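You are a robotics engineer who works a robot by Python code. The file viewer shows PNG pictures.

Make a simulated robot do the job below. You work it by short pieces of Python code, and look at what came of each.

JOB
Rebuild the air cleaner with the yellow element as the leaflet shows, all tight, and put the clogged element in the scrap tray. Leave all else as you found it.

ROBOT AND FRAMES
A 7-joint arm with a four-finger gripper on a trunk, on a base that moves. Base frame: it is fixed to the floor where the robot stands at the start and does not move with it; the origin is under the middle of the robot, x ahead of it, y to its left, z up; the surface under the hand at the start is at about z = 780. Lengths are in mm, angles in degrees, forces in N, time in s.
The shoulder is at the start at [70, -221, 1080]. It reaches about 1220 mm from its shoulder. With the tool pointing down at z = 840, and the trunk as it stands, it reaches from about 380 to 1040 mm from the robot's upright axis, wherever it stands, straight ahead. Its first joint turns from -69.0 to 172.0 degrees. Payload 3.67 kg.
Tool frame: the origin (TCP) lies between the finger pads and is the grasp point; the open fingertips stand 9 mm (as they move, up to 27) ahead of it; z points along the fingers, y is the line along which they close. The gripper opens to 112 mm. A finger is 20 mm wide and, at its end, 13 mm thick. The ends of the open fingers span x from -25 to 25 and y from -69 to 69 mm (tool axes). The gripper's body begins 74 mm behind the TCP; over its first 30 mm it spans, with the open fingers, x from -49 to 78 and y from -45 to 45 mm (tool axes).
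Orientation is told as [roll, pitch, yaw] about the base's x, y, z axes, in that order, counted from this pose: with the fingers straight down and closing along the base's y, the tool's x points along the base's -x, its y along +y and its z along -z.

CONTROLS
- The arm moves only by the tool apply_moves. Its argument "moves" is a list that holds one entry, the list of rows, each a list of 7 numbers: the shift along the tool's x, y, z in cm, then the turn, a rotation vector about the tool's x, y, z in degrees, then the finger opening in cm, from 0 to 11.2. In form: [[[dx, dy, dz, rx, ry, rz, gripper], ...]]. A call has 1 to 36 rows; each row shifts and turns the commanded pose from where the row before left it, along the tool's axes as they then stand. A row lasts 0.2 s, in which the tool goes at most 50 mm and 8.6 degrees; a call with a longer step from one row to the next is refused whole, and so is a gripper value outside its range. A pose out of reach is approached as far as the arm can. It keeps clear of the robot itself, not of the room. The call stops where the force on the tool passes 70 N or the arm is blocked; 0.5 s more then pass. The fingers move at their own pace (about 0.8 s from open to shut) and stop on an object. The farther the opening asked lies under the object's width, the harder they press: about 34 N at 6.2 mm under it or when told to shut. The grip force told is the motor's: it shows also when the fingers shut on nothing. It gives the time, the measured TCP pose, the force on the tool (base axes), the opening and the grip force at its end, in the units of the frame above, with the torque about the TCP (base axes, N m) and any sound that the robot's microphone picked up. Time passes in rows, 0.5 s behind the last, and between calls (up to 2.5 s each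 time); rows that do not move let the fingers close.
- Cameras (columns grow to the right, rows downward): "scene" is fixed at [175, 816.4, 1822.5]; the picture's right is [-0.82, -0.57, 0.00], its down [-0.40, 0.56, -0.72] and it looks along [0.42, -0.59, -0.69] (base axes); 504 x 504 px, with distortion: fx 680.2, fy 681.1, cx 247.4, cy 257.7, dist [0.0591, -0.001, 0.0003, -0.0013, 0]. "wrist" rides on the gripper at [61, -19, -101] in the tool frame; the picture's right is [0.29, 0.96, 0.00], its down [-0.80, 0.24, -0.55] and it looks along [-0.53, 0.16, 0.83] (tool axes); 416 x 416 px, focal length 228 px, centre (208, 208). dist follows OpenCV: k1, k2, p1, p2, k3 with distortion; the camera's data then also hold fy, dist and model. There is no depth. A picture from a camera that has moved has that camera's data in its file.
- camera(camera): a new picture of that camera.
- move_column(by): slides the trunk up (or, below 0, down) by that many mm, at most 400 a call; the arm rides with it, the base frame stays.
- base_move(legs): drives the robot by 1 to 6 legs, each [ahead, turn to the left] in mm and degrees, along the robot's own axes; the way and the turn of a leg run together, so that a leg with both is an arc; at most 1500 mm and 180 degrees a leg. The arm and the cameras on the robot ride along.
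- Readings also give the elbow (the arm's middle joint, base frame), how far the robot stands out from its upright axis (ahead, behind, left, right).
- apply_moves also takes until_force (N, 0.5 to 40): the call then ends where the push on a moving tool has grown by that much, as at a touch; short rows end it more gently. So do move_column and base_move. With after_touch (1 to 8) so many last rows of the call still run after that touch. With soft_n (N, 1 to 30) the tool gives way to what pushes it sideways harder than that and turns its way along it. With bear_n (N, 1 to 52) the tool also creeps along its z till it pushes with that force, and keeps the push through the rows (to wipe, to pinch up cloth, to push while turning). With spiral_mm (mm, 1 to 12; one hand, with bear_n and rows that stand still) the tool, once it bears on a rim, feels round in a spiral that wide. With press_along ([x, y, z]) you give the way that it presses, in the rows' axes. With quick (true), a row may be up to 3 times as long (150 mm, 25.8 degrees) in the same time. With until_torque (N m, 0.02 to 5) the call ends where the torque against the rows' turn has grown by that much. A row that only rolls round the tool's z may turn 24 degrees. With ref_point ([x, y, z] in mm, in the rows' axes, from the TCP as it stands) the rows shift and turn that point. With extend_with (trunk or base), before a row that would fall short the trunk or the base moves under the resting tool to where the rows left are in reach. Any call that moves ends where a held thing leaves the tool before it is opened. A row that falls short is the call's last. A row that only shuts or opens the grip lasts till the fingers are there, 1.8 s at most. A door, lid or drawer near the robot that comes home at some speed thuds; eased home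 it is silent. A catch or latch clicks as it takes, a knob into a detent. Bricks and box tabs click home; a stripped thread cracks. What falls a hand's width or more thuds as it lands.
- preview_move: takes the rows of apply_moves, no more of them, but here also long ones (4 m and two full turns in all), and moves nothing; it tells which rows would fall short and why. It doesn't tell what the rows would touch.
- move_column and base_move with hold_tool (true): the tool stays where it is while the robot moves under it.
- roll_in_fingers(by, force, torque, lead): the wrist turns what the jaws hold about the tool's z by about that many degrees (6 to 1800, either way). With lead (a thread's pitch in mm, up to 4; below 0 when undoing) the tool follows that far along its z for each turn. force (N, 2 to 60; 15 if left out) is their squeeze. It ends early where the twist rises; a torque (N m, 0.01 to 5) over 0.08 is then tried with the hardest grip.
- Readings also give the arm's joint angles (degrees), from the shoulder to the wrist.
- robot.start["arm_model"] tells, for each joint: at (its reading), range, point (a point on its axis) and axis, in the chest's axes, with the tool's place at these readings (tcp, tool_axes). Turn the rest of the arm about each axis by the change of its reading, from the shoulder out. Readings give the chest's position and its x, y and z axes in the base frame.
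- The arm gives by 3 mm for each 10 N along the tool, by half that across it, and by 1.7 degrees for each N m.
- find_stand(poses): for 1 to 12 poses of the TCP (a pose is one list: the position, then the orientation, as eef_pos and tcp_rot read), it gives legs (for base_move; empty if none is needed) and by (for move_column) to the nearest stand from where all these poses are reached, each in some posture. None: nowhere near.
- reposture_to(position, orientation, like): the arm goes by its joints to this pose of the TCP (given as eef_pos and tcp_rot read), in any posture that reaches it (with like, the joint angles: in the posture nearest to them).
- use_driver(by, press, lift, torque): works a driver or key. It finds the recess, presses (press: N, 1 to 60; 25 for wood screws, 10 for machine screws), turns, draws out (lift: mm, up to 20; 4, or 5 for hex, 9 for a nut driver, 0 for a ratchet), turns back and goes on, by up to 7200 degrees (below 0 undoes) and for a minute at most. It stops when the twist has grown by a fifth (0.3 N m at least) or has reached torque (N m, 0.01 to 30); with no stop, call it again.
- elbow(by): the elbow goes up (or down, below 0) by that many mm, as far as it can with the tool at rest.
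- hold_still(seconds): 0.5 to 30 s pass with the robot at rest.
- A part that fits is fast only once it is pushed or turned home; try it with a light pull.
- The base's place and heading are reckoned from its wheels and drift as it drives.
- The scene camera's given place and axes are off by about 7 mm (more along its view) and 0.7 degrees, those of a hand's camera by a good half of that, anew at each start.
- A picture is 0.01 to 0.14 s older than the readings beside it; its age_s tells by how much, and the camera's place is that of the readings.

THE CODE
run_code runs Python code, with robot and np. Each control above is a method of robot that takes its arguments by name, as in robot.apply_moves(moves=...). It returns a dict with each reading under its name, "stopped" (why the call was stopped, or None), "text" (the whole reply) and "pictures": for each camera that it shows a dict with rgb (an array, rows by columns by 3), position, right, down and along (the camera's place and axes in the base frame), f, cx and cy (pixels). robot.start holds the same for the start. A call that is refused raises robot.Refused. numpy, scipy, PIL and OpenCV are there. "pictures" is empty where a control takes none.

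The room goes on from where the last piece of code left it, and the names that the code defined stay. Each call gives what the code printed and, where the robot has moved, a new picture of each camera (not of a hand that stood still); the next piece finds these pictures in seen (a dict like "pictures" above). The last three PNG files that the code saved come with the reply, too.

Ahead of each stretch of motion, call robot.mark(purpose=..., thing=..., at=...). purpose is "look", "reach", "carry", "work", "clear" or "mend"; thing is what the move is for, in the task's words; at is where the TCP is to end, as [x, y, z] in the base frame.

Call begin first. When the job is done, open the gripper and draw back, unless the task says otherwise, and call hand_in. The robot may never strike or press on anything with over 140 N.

Request:
begin()

```text
The code runs in /workdir/runs/start0.
time: 0.0
eef_pos: [654.7, 319.6, 1178.3]
tcp_rot: [0.0, -0.1, -0.1]
wrist_force: [0.4, -0.4, 0.5]
ft_torque: [-0.02, 0.02, -0.03]
opening: 112.1
grasp_force: 0.0
joint angles: [118.1, -5.4, 90.8, 70.5, 117.1, 97.3, -102.1]
elbow: [525.5, -133.5, 1324.7]
trunk travel left (down, up): [-528.0, 312.0]
robot x, y, heading: [0.8, -0.1, 0.1]
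stands out: [707.0, 280.0, 398.0, 300.0]
chest position: [0.3, 0.3, 1081.9]
chest axes: [[1.0, 0.0, -0.0002], [0.0, 1.0, 0.0], [0.0002, 0.0, 1.0]]
at 0 s; pictures: scene, wrist
```

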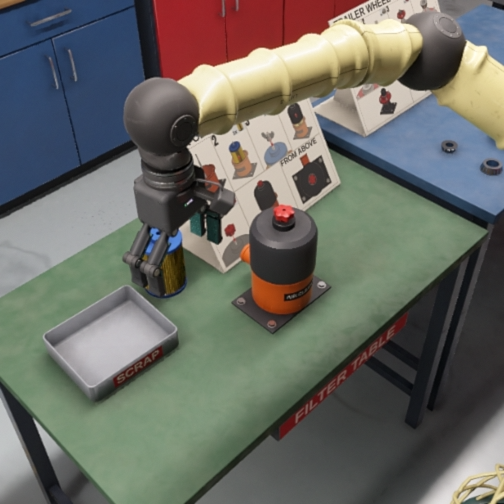

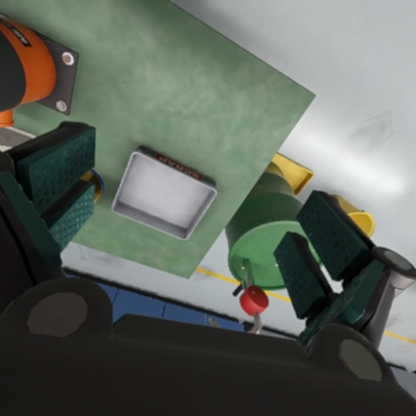

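```python
from PIL import Image
import cv2
s=robot.start
for k,v in s.items():
    if k not in('pictures','text'): print(k,v)
for c,p in s['pictures'].items():
    print(c,{k:v for k,v in p.items() if k!='rgb'})
def save(p,name,box=None,sc=3):
    im=Image.fromarray(p['rgb'])
    if box: im=im.crop(box)
    im=im.resize((int(im.width*sc),int(im.height*sc)),Image.BICUBIC); im.save(name)
save(s['pictures']['scene'],'a.png',None,2.5)
save(s['pictures']['scene'],'b.png',(170,80,350,280),6)
save(s['pictures']['wrist'],'c.png',None,2.5)
```

```text
stopped None
time 0.0
eef_pos [654.7, 319.6, 1178.3]
tcp_rot [0.0, -0.1, -0.1]
wrist_force [0.4, -0.4, 0.5]
ft_torque [-0.02, 0.02, -0.03]
opening 112.1
grasp_force 0.0
joint angles [118.1, -5.4, 90.8, 70.5, 117.1, 97.3, -102.1]
elbow [525.5, -133.5, 1324.7]
trunk travel left (down, up) [-528.0, 312.0]
robot x, y, heading [0.8, -0.1, 0.1]
stands out [707.0, 280.0, 398.0, 300.0]
chest position [0.3, 0.3, 1081.9]
chest axes [[1.0, 0.0, -0.0002], [0.0, 1.0, 0.0], [0.0002, 0.0, 1.0]]
arm_model {'at': [118.06, -5.37, 90.83, 70.49, 117.07, 97.27, -102.12], 'range': [[-66.0, 170.0], [-23.0, 147.0], [-147.0, 147.0], [2.0, 144.0], [-164.0, 164.0], [-115.0, 115.0], [-172.0, 172.0]], 'point': [[69.8, -136.1, 0.1], [69.8, -221.4, 0.1], [206.8, -206.8, 73.2], [523.3, -136.4, 242.6], [586.8, 3.6, 278.6], [655.1, 320.1, 320.1], [655.2, 320.1, 265.1]], 'axis': [[0.0, -1.0, 0.0], [0.4706, 0.0, -0.8824], [0.8785, 0.0936, 0.4685], [-0.4693, -0.0143, 0.8829], [0.2092, 0.9696, 0.127], [-0.9775, 0.211, -0.0008], [0.0008, 0.0002, -1.0]], 'slides': [False, False, False, False, False, False, False], 'tcp': [655.3, 320.1, 98.6], 'tool_axes': [[-1.0, 0.0011, -0.0008], [0.0011, 1.0, 0.0002], [0.0008, 0.0002, -1.0]]}
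scene {'position': array([ 175. ,  816.4, 1822.5]), 'right': array([-0.8182, -0.5749,  0.    ]), 'down': array([-0.3967,  0.5645, -0.7238]), 'along': array([ 0.4161, -0.5923, -0.69  ]), 'f': 680.2, 'cx': 247.4, 'cy': 257.7, 'fy': 681.1, 'dist': array([ 0.0591, -0.001 ,  0.0003, -0.0013,  0.    ]), 'model': 'radial', 'age_s': 0.079}
wrist {'position': array([ 593.9,  302.7, 1279.7]), 'right': array([-2.863e-01,  9.582e-01,  8.000e-04]), 'down': array([0.7976, 0.2378, 0.5543]), 'along': array([ 0.531 ,  0.1593, -0.8323]), 'f': 228.3, 'cx': 208.0, 'cy': 208.0, 'age_s': 0.048}
at 0 s; pictures: a.png, b.png, c.png
```

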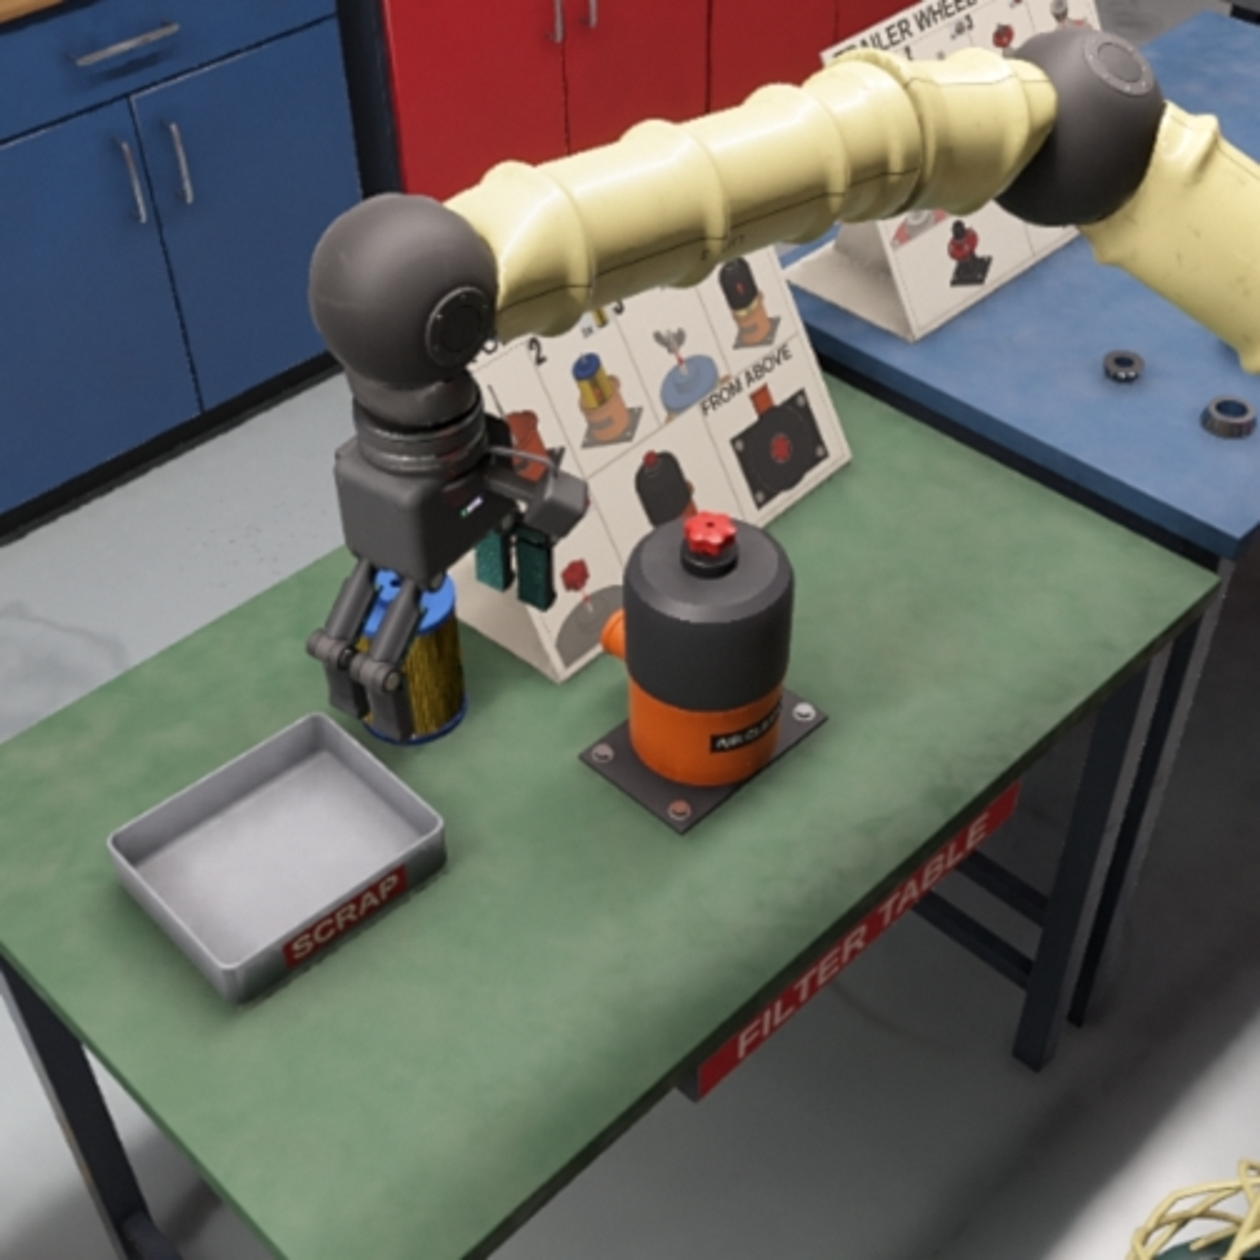

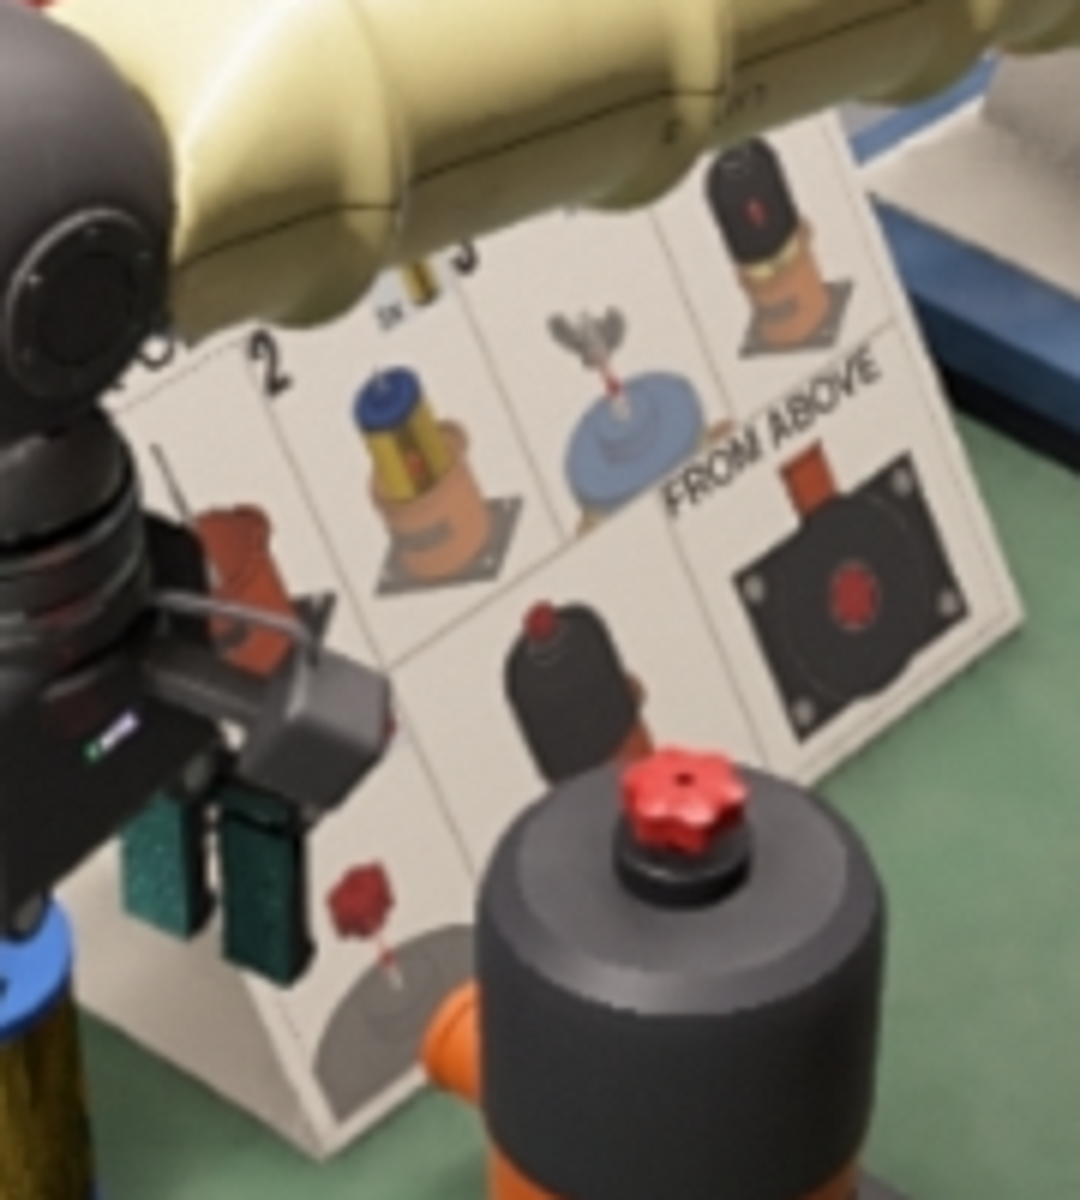

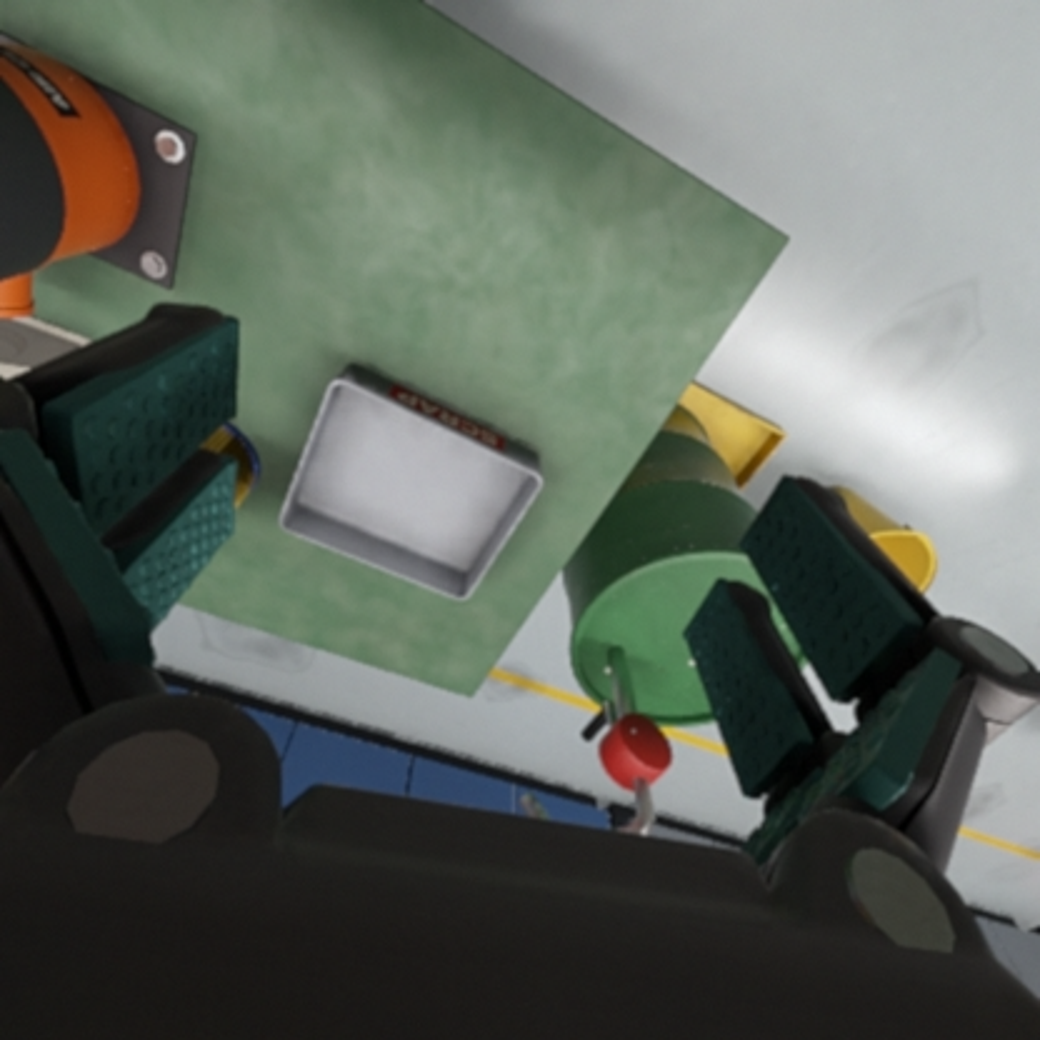

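```python
from scipy.spatial.transform import Rotation as Rot
from scipy.optimize import least_squares
from PIL import ImageDraw
np.set_printoptions(precision=2,suppress=True)
def KD(p):
    K=np.array([[p['f'],0,p['cx']],[0,p.get('fy',p['f']),p['cy']],[0,0,1.]])
    D=np.array(p.get('dist',np.zeros(5)),float)
    return K,D
def RC(p): return np.array([p['right'],p['down'],p['along']],float)
def ray(p,u,v):
    K,D=KD(p)
    n=cv2.undistortPoints(np.array([[[u,v]]],float),K,D)[0,0]
    d=RC(p).T@np.array([n[0],n[1],1.]); return d/np.linalg.norm(d)
def onz(p,u,v,z):
    d=ray(p,u,v); o=np.array(p['position'],float); return o+d*(z-o[2])/d[2]
def proj(p,P):
    P=np.atleast_2d(np.array(P,float)); K,D=KD(p)
    c=(P-np.array(p['position']))@RC(p).T
    x=c[:,0]/c[:,2]; y=c[:,1]/c[:,2]; r2=x*x+y*y
    k=1+D[0]*r2+D[1]*r2**2+D[4]*r2**3
    xd=x*k+2*D[2]*x*y+D[3]*(r2+2*x*x); yd=y*k+D[2]*(r2+2*y*y)+2*D[3]*x*y
    return np.c_[K[0,0]*xd+K[0,2],K[1,1]*yd+K[1,2]]
def tri(obs):
    A=np.zeros((3,3));b=np.zeros(3)
    for p,u,v in obs:
        d=ray(p,u,v);M=np.eye(3)-np.outer(d,d);A+=M;b+=M@np.array(p['position'])
    X=np.linalg.solve(A,b)
    return X,[float(np.linalg.norm(np.cross(ray(p,u,v),X-np.array(p['position'])))) for p,u,v in obs]
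def circ(c,r,n=72):
    t=np.linspace(0,2*np.pi,n); return np.array(c,float)+r*np.c_[np.cos(t),np.sin(t),0*t]
def view(p,name,box=None,sc=4,curves=(),pts=(),grid=10,gamma=1.0):
    rgb=np.clip(255*(np.asarray(p['rgb'],float)/255)**gamma,0,255).astype(np.uint8)
    im=Image.fromarray(rgb)
    if box is None: box=(0,0,im.width,im.height)
    im=im.crop(box); im=im.resize((int(im.width*sc),int(im.height*sc)),Image.BICUBIC)
    d=ImageDraw.Draw(im)
    T=lambda u,v:((u+0.5-box[0])*sc,(v+0.5-box[1])*sc)
    if grid:
        for u in range((box[0]//grid+1)*grid,box[2],grid):
            x=T(u,0)[0]; d.line([(x,0),(x,8)],fill=(255,255,0)); d.text((x+2,8),str(u),fill=(255,255,0))
            for v in range((box[1]//grid+1)*grid,box[3],grid):
                x,y=T(u,v); d.rectangle([x-.6,y-.6,x+.6,y+.6],fill=(0,255,255))
        for v in range((box[1]//grid+1)*grid,box[3],grid):
            y=T(0,v)[1]; d.line([(0,y),(8,y)],fill=(255,255,0)); d.text((10,y-5),str(v),fill=(255,255,0))
    for cv in curves:
        q=proj(p,cv); d.line([T(*a) for a in q],fill=(0,255,0),width=1)
    for P in pts:
        x,y=T(*proj(p,P)[0]); d.line([(x-5,y),(x+5,y)],fill=(255,0,255)); d.line([(x,y-5),(x,y+5)],fill=(255,0,255))
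    im.save(name)
def avg(cam,n=8):
    ps=[robot.camera(camera=cam) for i in range(n)]
    p=dict(ps[-1]['pictures'][cam]); p['rgb']=np.mean([q['pictures'][cam]['rgb'].astype(float) for q in ps],0).round().astype(np.uint8)
    print('t',ps[0].get('time'),ps[-1].get('time'))
    return p
r=robot.camera(camera='scene'); print(r['text'])
S0=r['pictures']['scene']; W0=s['pictures']['wrist']
print(np.abs(S0['rgb'].astype(int)-s['pictures']['scene']['rgb']).mean())
view(S0,'a.png',(220,190,345,345),7)
view(S0,'b.png',(30,210,210,410),5)
view(W0,'c.png',(0,0,230,250),4.5)
```

```text
taken
0.7986714747627446
at 0 s; pictures: a.png, b.png, c.png
```

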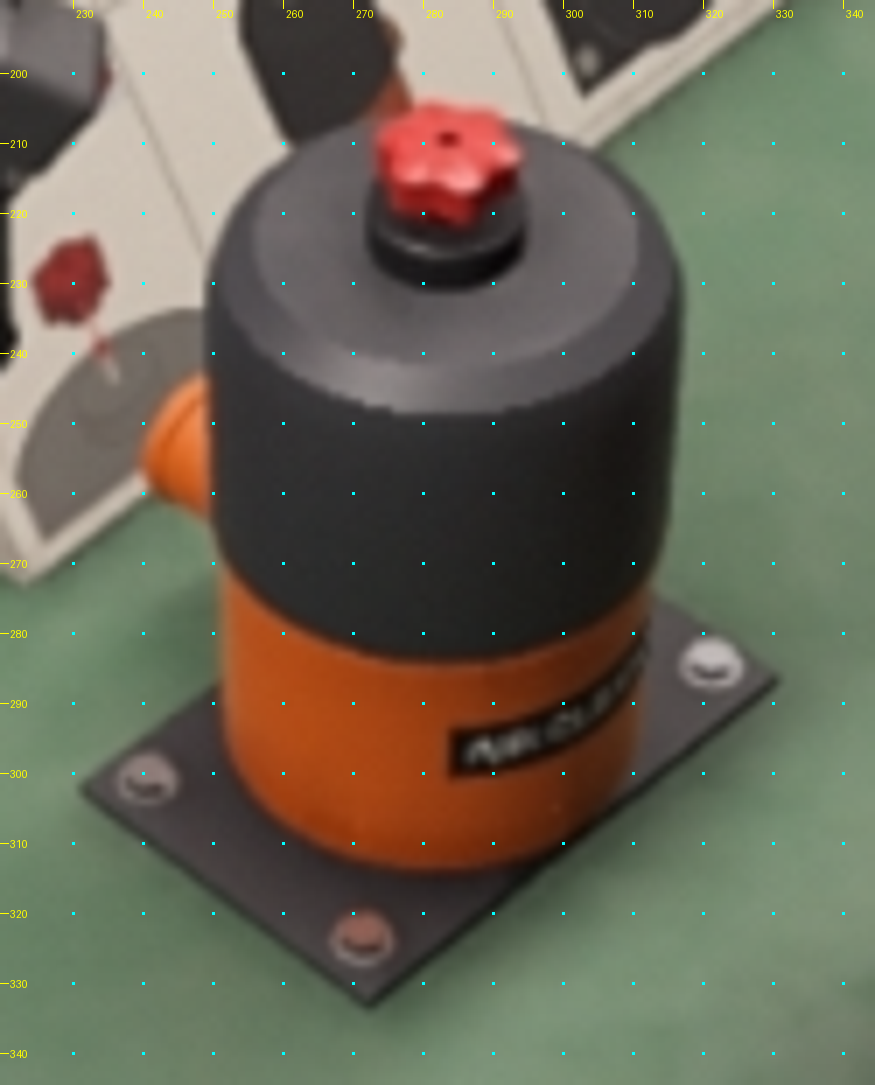

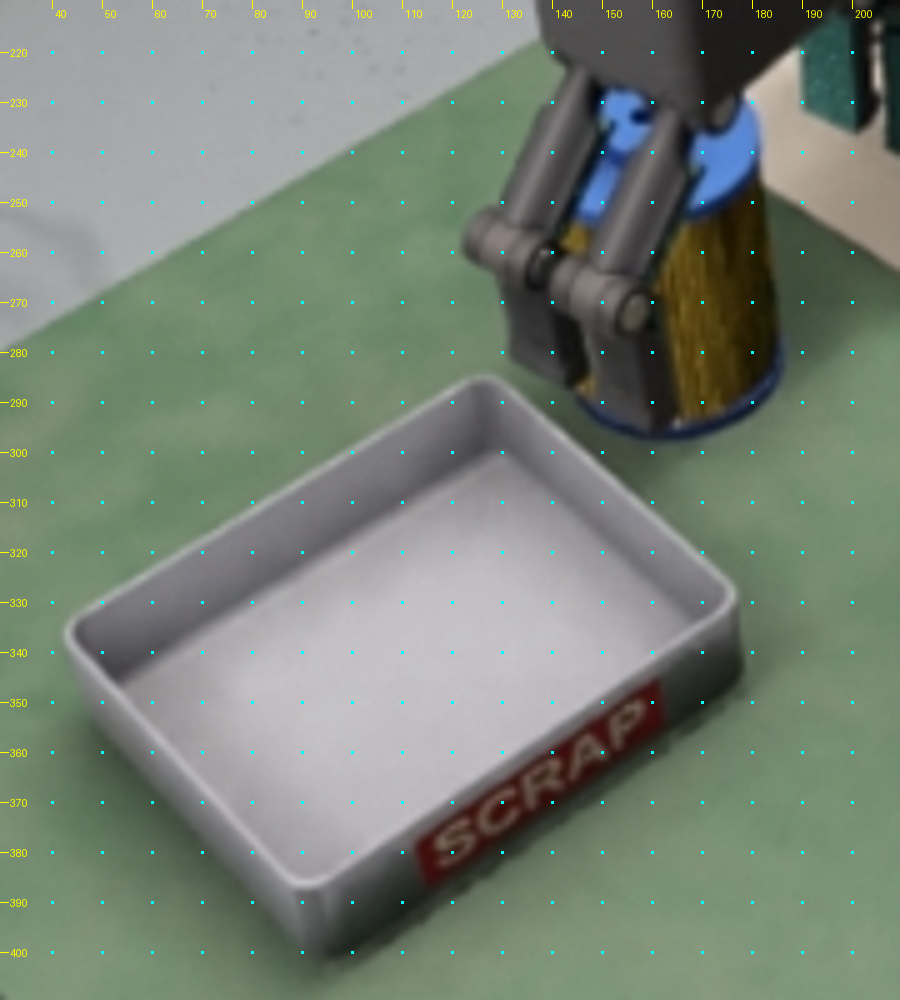

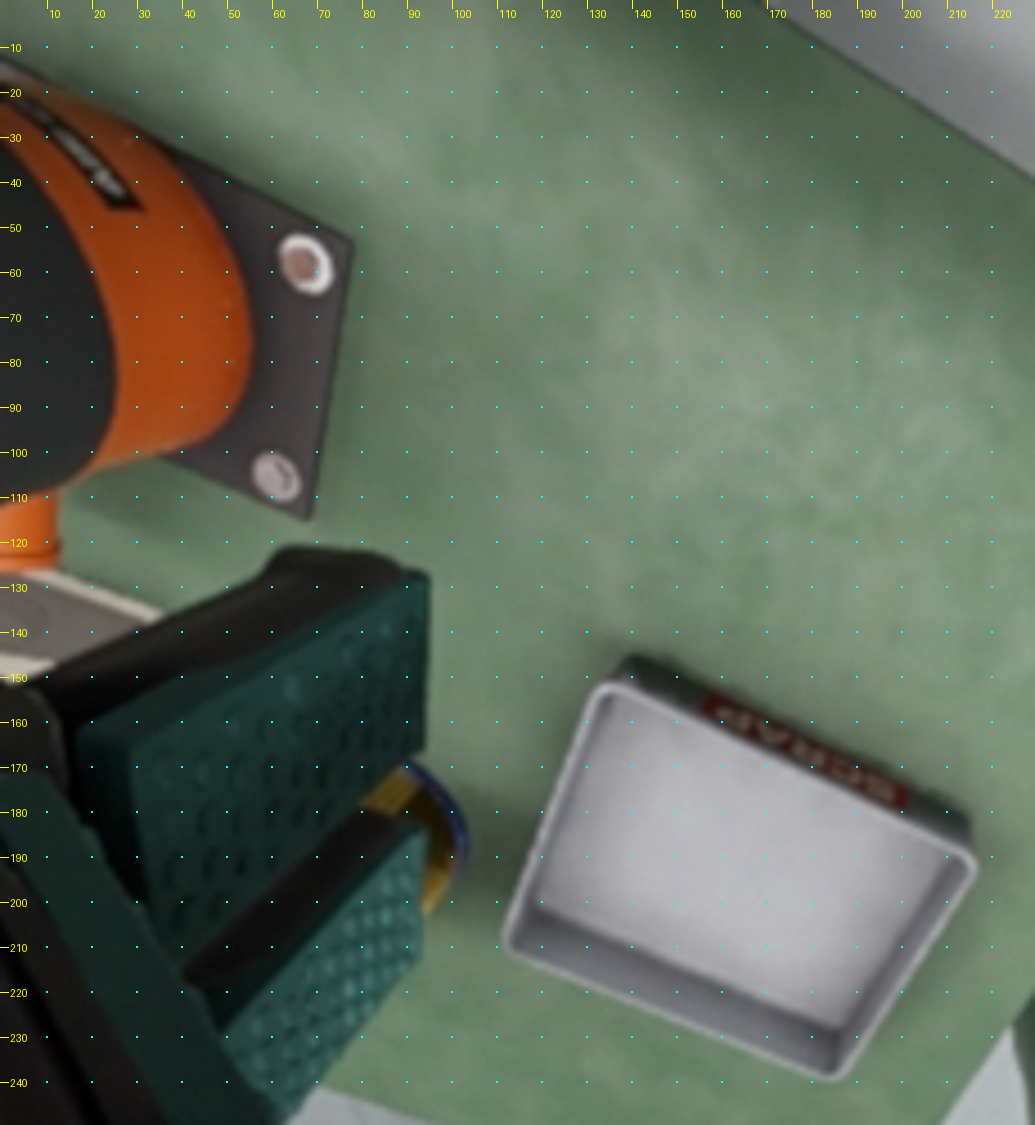

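```python
print('bolt near-left',tri([(S0,271.2,323.7),(W0,67.5,58)]))
print('bolt far-left',tri([(S0,240.5,301),(W0,61,105.5)]))
print('corner',tri([(S0,272.3,333),(W0,78,53.5)]))
print('corner',tri([(S0,231,302),(W0,68.5,115.3)]))
print('tray',tri([(S0,176.5,328),(W0,132.5,152)]),tri([(S0,127,285),(W0,111.5,209.5)]),tri([(S0,43,336),(W0,186,239)]),tri([(S0,90.5,387),(W0,216.5,191)]))
for n,uv in dict(b1=(271.2,323.7),b2=(240.5,301),b3=(321.2,284.3),c1=(272.3,333),c2=(231,302),c3=(331,286.3)).items(): print(n,onz(S0,*uv,784))
for n,uv in dict(b1=(67.5,58),b2=(61,105.5)).items(): print(n,onz(W0,*uv,784))
for z in (960,970,980,990,1000,1010,1020): print(z,onz(S0,283.5,209.3,z))
print('table',[onz(S0,*uv,780) for uv in [(487,231),(190,503),(0,376),(0,297),(138,218)]])
print('table w',[onz(W0,*uv,780) for uv in [(315.5,95),(189.5,278),(168,0)]])
print('leaflet',[onz(S0,*uv,780) for uv in [(223.5,273),(340.5,184),(183,247)]])
print('elem',onz(S0,165,282,783))
```

```text
bolt near-left (array([670.78,  36.79, 750.46]), [7.362740924200141, 7.362740924200082])
bolt far-left (array([763.92,  18.46, 747.12]), [8.557312101910979, 8.55731210191104])
corner (array([657.17,  54.44, 747.18]), [8.117291519459153, 8.117291519459087])
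corner (array([776.93,  36.52, 753.2 ]), [9.317465987524704, 9.31746598752486])
tray (array([786.51, 198.4 , 823.89]), [9.572129263009247, 9.572129263009405]) (array([923.26, 178.45, 849.77]), [9.03799605407679, 9.03799605407667]) (array([967.25, 360.31, 841.87]), [9.291755652426243, 9.29175565242636]) (array([820.07, 391.35, 831.26]), [9.361596615300382, 9.3615966153005])
b1 [651.91  54.37 784.  ]
b2 [738.25  39.5  784.  ]
b3 [625.94 -98.29 784.  ]
c1 [636.73  73.25 784.  ]
c2 [752.71  53.09 784.  ]
c3 [ 605.97 -105.14  784.  ]
b1 [669.75  59.76 784.  ]
b2 [757.61  44.03 784.  ]
960 [716.43 -78.97 960.  ]
970 [710.15 -68.59 970.  ]
980 [703.87 -58.21 980.  ]
990 [697.6  -47.82 990.  ]
1000 [ 691.32  -37.44 1000.  ]
1010 [ 685.04  -27.06 1010.  ]
1020 [ 678.76  -16.68 1020.  ]
table [array([ 403.5 , -468.45,  780.  ]), array([551.73, 439.74, 780.  ]), array([997.19, 447.14, 780.  ]), array([1156.07,  313.43,  780.  ]), array([1092.91,  -41.05,  780.  ])]
table w [array([594.54, 525.29, 780.  ]), array([1196.46,  419.3 ,  780.  ]), array([539.53, 218.55, 780.  ])]
leaflet [array([818.48,  -9.37, 780.  ]), array([ 766.48, -430.8 ,  780.  ]), array([942.66, -23.55, 780.  ])]
elem [902.49  86.43 783.  ]
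at 0 s; pictures: none, as the robot has not moved
```

```python
R0=np.diag([-1.,1,-1])
def Rtool(rpy): return Rot.from_euler('xyz',rpy,degrees=True).as_matrix()@R0
def toolpts(st,P): return np.array(st['eef_pos'])+np.atleast_2d(P)@Rtool(st['tcp_rot']).T
def fingers(st,h=56,tip=9,L=40):
    cs=[]
    for sy in(-1,1):
        for x0,x1 in((-25,-5),(5,25)):
            cs.append(toolpts(st,[[x0,sy*h,tip-L],[x0,sy*h,tip],[x1,sy*h,tip],[x1,sy*h,tip-L]]))
    return cs
S0=avg('scene',6); W0=avg('wrist',6); st0=dict(s)
view(S0,'a.png',(110,160,245,305),7,curves=fingers(s),gamma=0.7)
view(W0,'b.png',None,2.5,curves=fingers(s),grid=20,gamma=0.7)
ax=np.array([683,-29.])
C=lambda z,r:circ([*ax,z],r)
view(S0,'c.png',(220,190,345,345),7,curves=[C(784,61),C(862,64),C(962,65),C(975,52),C(975,21.5),C(990,21.5),C(1008,19)])
```

```text
t None None
t None None
at 0 s; pictures: a.png, b.png, c.png
```

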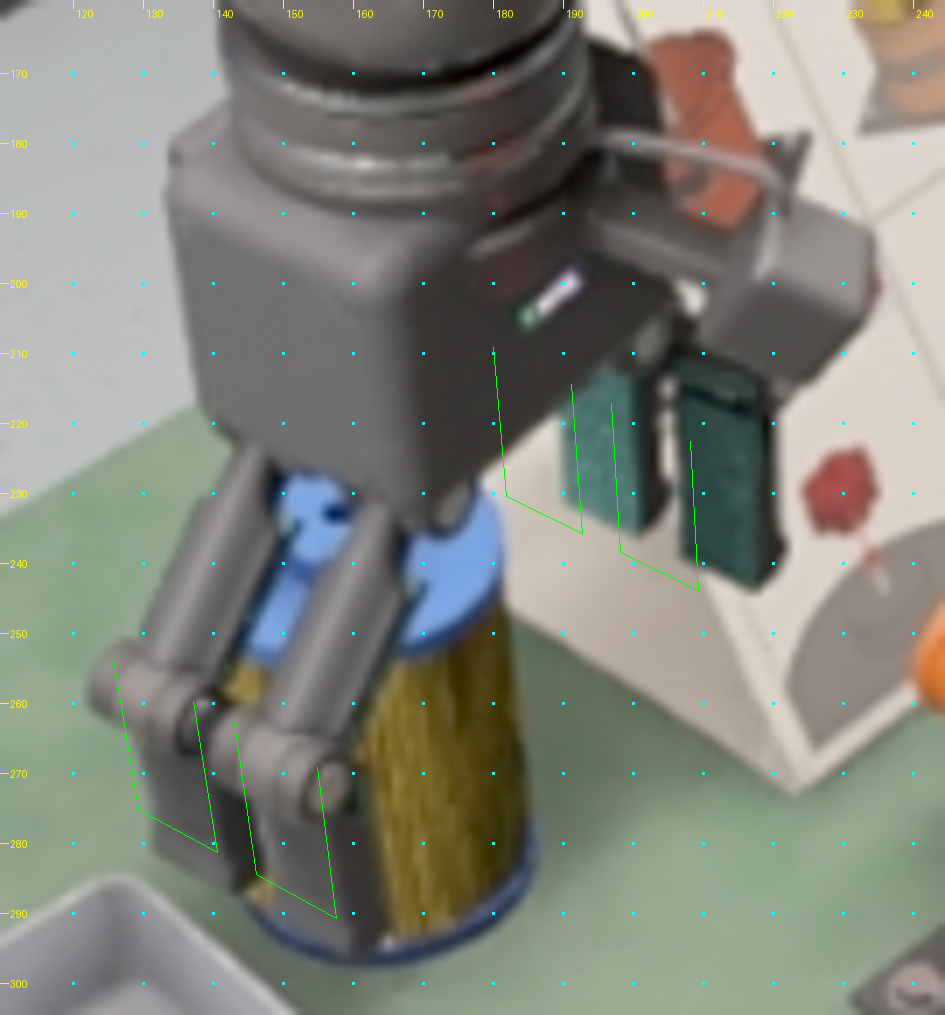

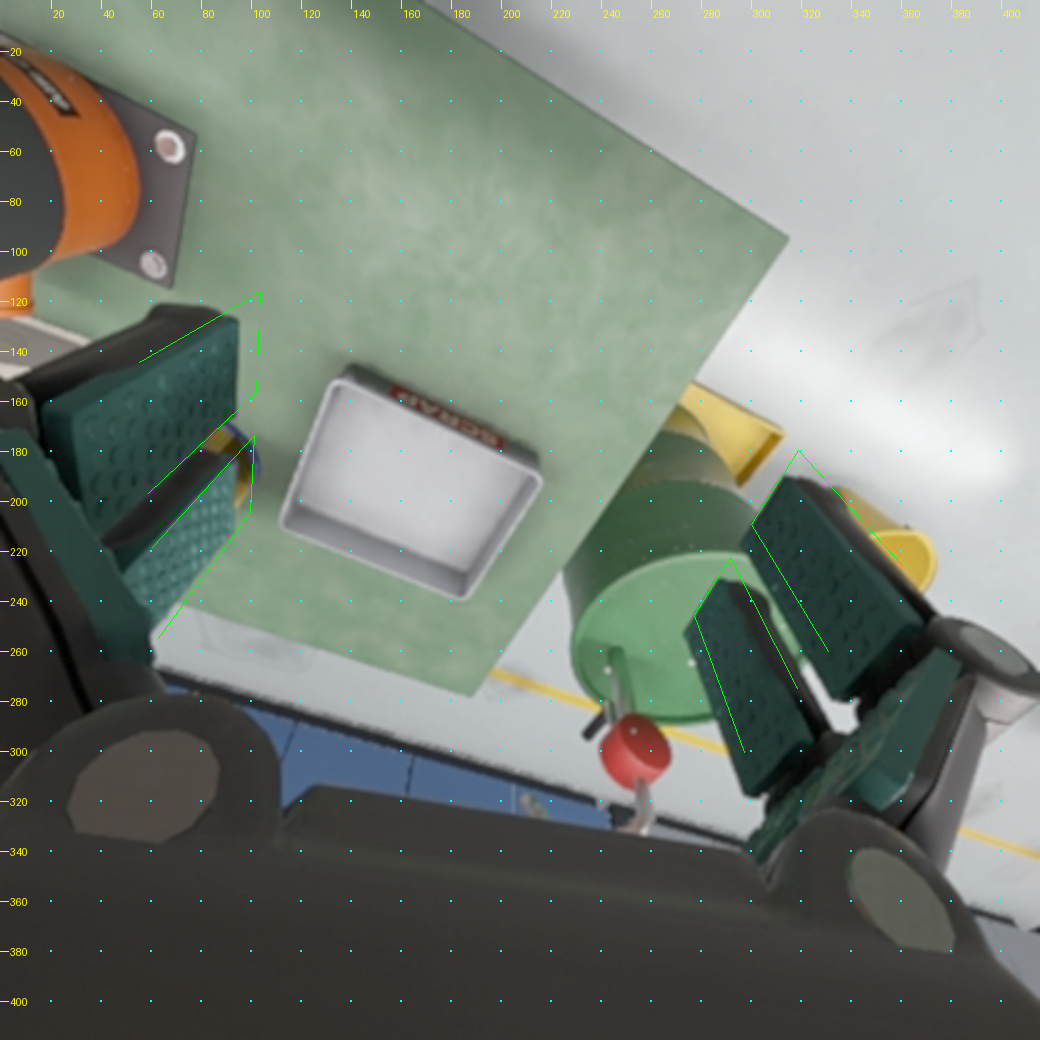

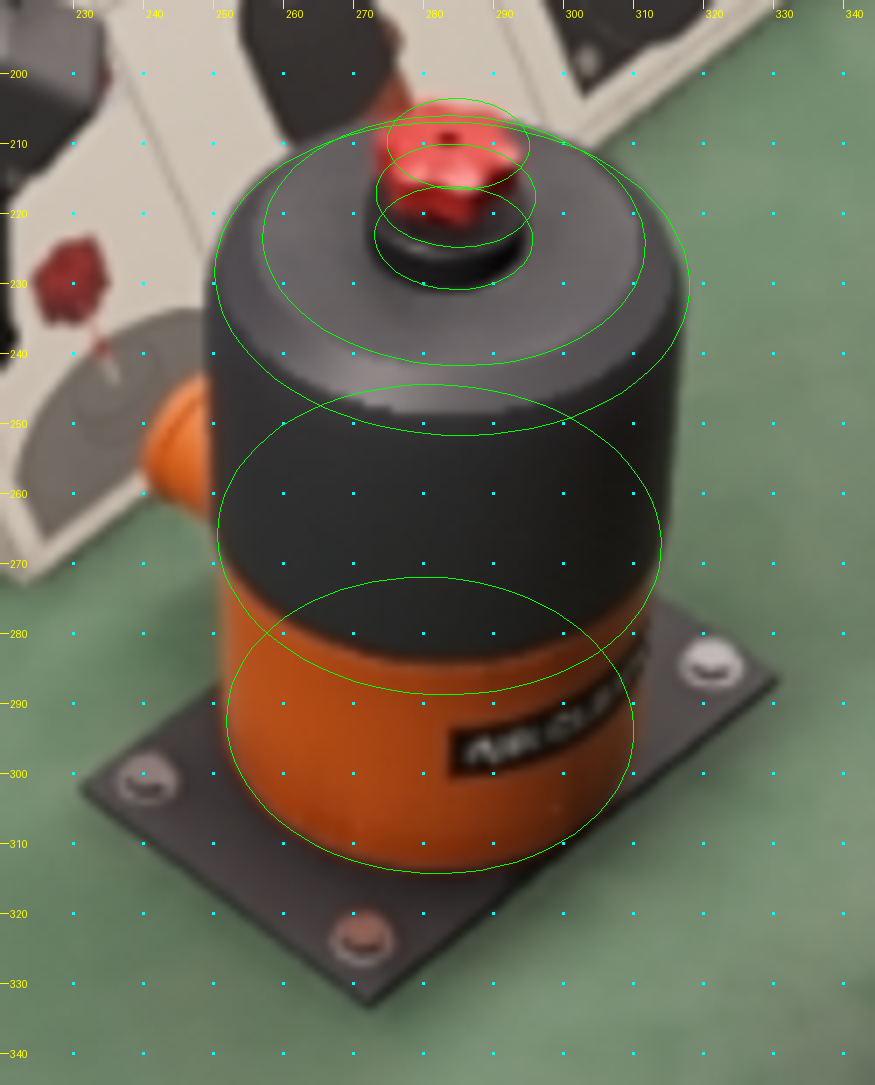

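```python
ST=dict(s); LOG=[]
def show(r,full=False):
    global ST
    if 'eef_pos' in r: ST=r
    if full: print(r['text'])
    else:
        skip=('chest','stands out','robot x','trunk','elbow')
        print('\n'.join(l for l in r['text'].splitlines() if not l.startswith(skip)))
    return r
def rows_for(wps,v=40,w=7.5,start=None,blend=25,g0=None,ease=True):
    """wps: list of (pos,rpy or None,opening or None); rounded corners, eased ends; v mm per row"""
    st=start or ST
    P=[np.array(st['eef_pos'],float)];Rs=[Rtool(st['tcp_rot'])];G=[GRIP if g0 is None else g0]
    for p,o,g in wps:
        P.append(np.array(p,float));Rs.append(Rs[-1] if o is None else Rtool(o));G.append(G[-1] if g is None else g)
    seg=[]
    for i in range(len(P)-1):
        a=np.degrees(np.linalg.norm(Rot.from_matrix(Rs[i].T@Rs[i+1]).as_rotvec()))
        seg.append(max(np.linalg.norm(P[i+1]-P[i]),a*v/w,1e-3))
    cum=np.r_[0,np.cumsum(seg)];L=cum[-1]
    def lin(x):
        i=min(np.searchsorted(cum,x,side='right')-1,len(seg)-1);t=(x-cum[i])/seg[i]
        return P[i]+t*(P[i+1]-P[i]),Rs[i]@Rot.from_rotvec(t*Rot.from_matrix(Rs[i].T@Rs[i+1]).as_rotvec()).as_matrix(),G[i]+t*(G[i+1]-G[i])
    def at(x):
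        p,R,g=lin(x)
        for i in range(1,len(P)-1):
            b=min(blend,seg[i-1]/2,seg[i]/2)
            if b>0 and abs(x-cum[i])<b:
                t=(x-cum[i]+b)/(2*b);p=(1-t)**2*lin(cum[i]-b)[0]+2*t*(1-t)*P[i]+t*t*lin(cum[i]+b)[0]
        return p,R,g
    n=1
    while True:
        wt=np.array([min(1,(k+1)/2.5,(n-k)/2.5) if ease else 1 for k in range(n)])
        if wt.sum()*v>=L-1e-6: break
        n+=1
    xs=np.cumsum(wt)/wt.sum()*L
    rows=[];p0,Rp=P[0],Rs[0]
    for x in xs:
        p,R,g=at(min(x,L))
        rows.append([*(Rp.T@(p-p0)/10),*np.degrees(Rot.from_matrix(Rp.T@R).as_rotvec()),float(np.clip(g/10,0,11.2))]);p0,Rp=p,R
    return [[float(a) for a in r] for r in rows],G[-1]
GRIP=112
def go(wps,v=40,w=7.5,blend=25,hold=0,ease=True,g0=None,start=None,**kw):
    global GRIP
    rows,g=rows_for(wps,v,w,blend=blend,ease=ease,g0=g0,start=start)
    rows+= [[0,0,0,0,0,0,g/10]]*hold
    assert len(rows)<=36,len(rows)
    r=robot.apply_moves(moves=[rows],**kw);GRIP=g
    return show(r)
def snap(n=5):
    out={}
    for cam in('scene','wrist'):
        ps=[robot.camera(camera=cam)['pictures'][cam] for i in range(n)]
        p=dict(ps[-1]);p['rgb']=np.mean([q['rgb'].astype(float) for q in ps],0).round().astype(np.uint8)
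        p['st']={k:ST[k] for k in('eef_pos','tcp_rot','opening')};out[cam]=p
    LOG.append(out);return out['scene'],out['wrist']
W0['st']=S0['st']={k:s[k] for k in('eef_pos','tcp_rot','opening')}
robot.mark(purpose='reach',thing='red knob of the air cleaner',at=[698,-20,1018])
go([([676,130,1150],[0,0,0],112)])
S1,W1=snap()
view(S1,'a.png',(150,60,370,290),4.5,grid=0)
view(W1,'b.png',None,2.5,grid=20,gamma=0.8)
```

```text
time: 1.9
eef_pos: [676.2, 130.5, 1149.6]
tcp_rot: [0.1, -0.2, -0.1]
wrist_force: [-0.4, 0.5, 0.5]
ft_torque: [0.0, -0.01, 0.0]
opening: 112.1
grasp_force: 0.1
joint angles: [116.0, 15.2, 89.5, 90.0, 115.2, 96.0, -103.8]
joints allow a turn about the tool's z of: [310.0, -70.0]
at 2 s; pictures: scene, wrist, a.png, b.png
```

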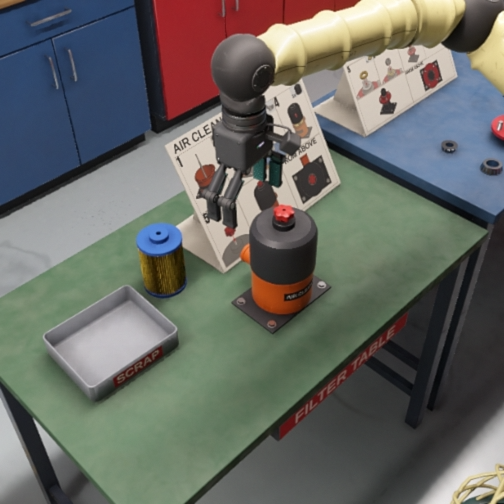

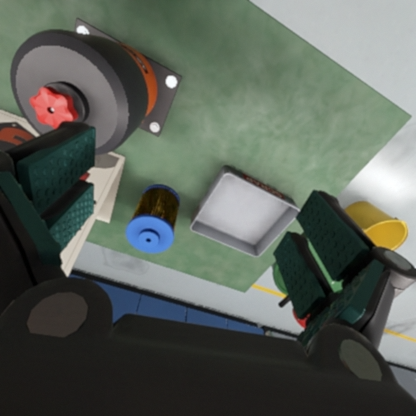

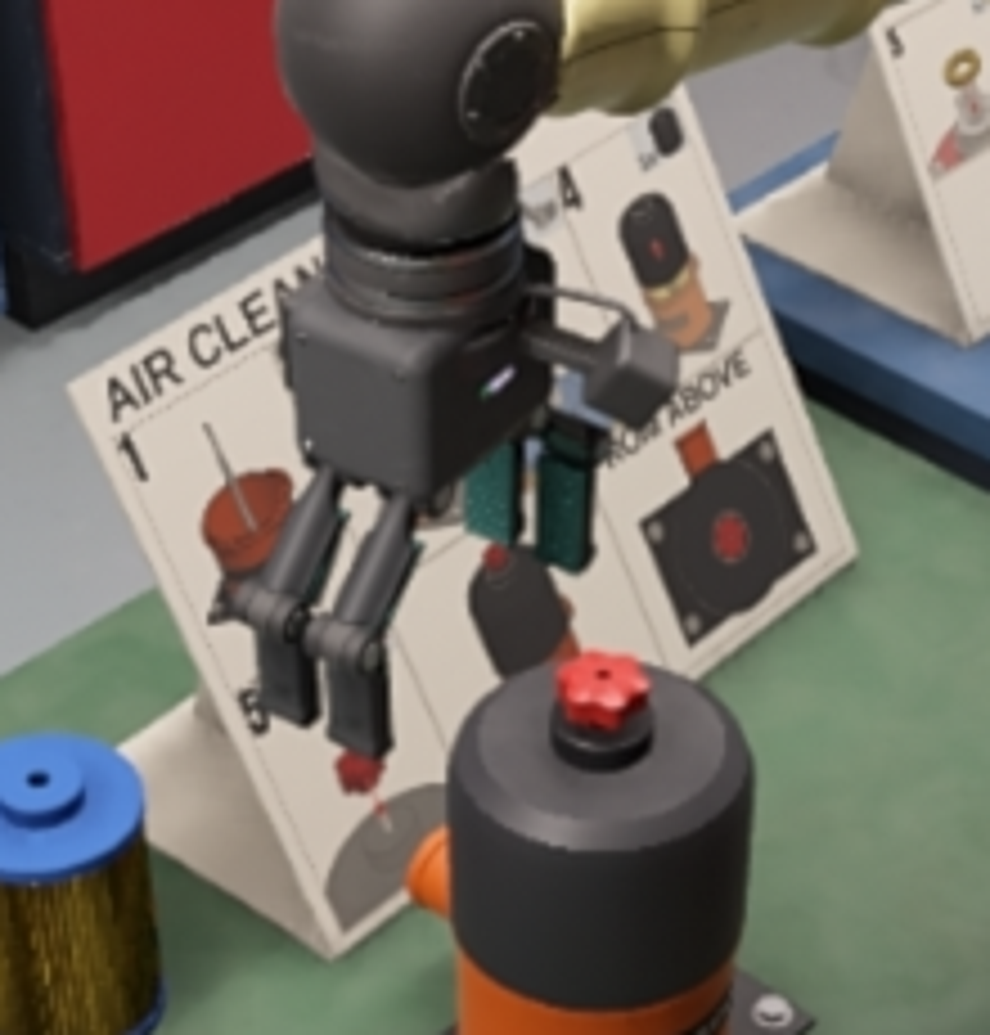

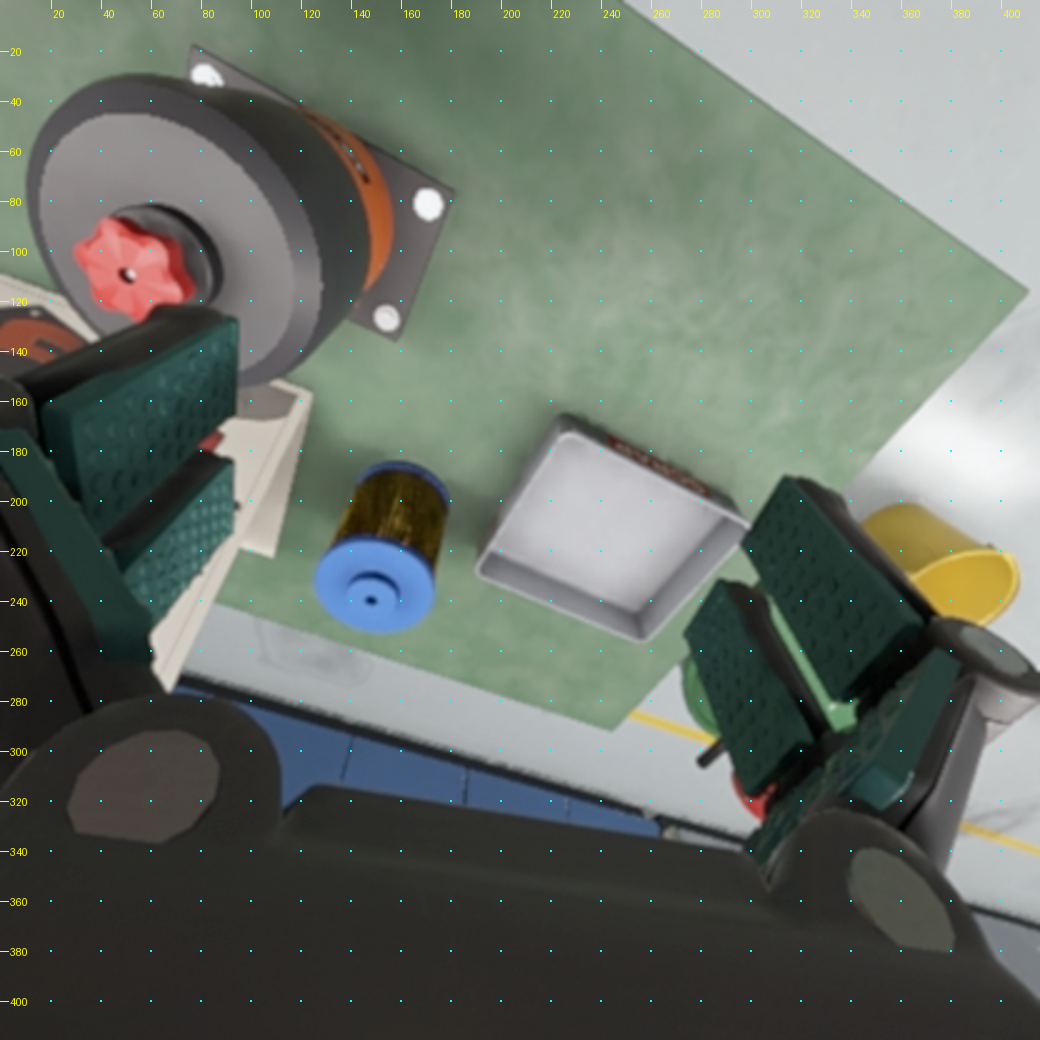

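```python
view(W1,'a.png',(0,10,190,160),6)
view(W1,'b.png',(100,140,310,300),5)
view(S1,'c.png',(125,150,295,305),6,curves=fingers(S1['st']),gamma=0.7)
print(tri([(W0,67.5,58),(W1,171,81)]),tri([(W0,61,105.5),(W1,154.5,126.7)]),tri([(W0,78,53.5),(W1,181.5,76)]),tri([(W0,315.5,95),(W1,411.5,115.5)]),tri([(W0,189,278),(W1,244.5,291.5)]))
for z in(995,1000,1005,1010,1015):print(onz(W1,51,109.3,z))
for p in (W0,W1):
    R=Rtool(p['st']['tcp_rot']); print(R.T@(p['position']-np.array(p['st']['eef_pos'])), (RC(p)@R).round(4).tolist())
```

```text
(array([669.67,  60.64, 785.78]), [0.19913171814116784, 0.19913171814138528]) (array([756.81,  45.46, 786.75]), [0.09291743435283148, 0.0929174343526226]) (array([657.55,  76.46, 780.36]), [0.12043902136977226, 0.12043902136959314]) (array([594.01, 528.42, 772.82]), [0.5387990425376701, 0.5387990425377077]) (array([1211.57,  420.42,  768.52]), [0.5022185282214872, 0.5022185282214553])
[706.33 -30.96 995.  ]
[ 704.53  -28.16 1000.  ]
[ 702.73  -25.37 1005.  ]
[ 700.93  -22.57 1010.  ]
[ 699.13  -19.77 1015.  ]
[  60.59  -17.01 -101.51] [[0.288, 0.9577, -0.0013], [-0.7981, 0.2392, -0.5529], [-0.5293, 0.1602, 0.8332]]
[  61.41  -18.43 -101.25] [[0.289, 0.9574, -0.0013], [-0.7977, 0.24, -0.5533], [-0.5293, 0.1609, 0.833]]
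at 2 s; pictures: a.png, b.png, c.png
```

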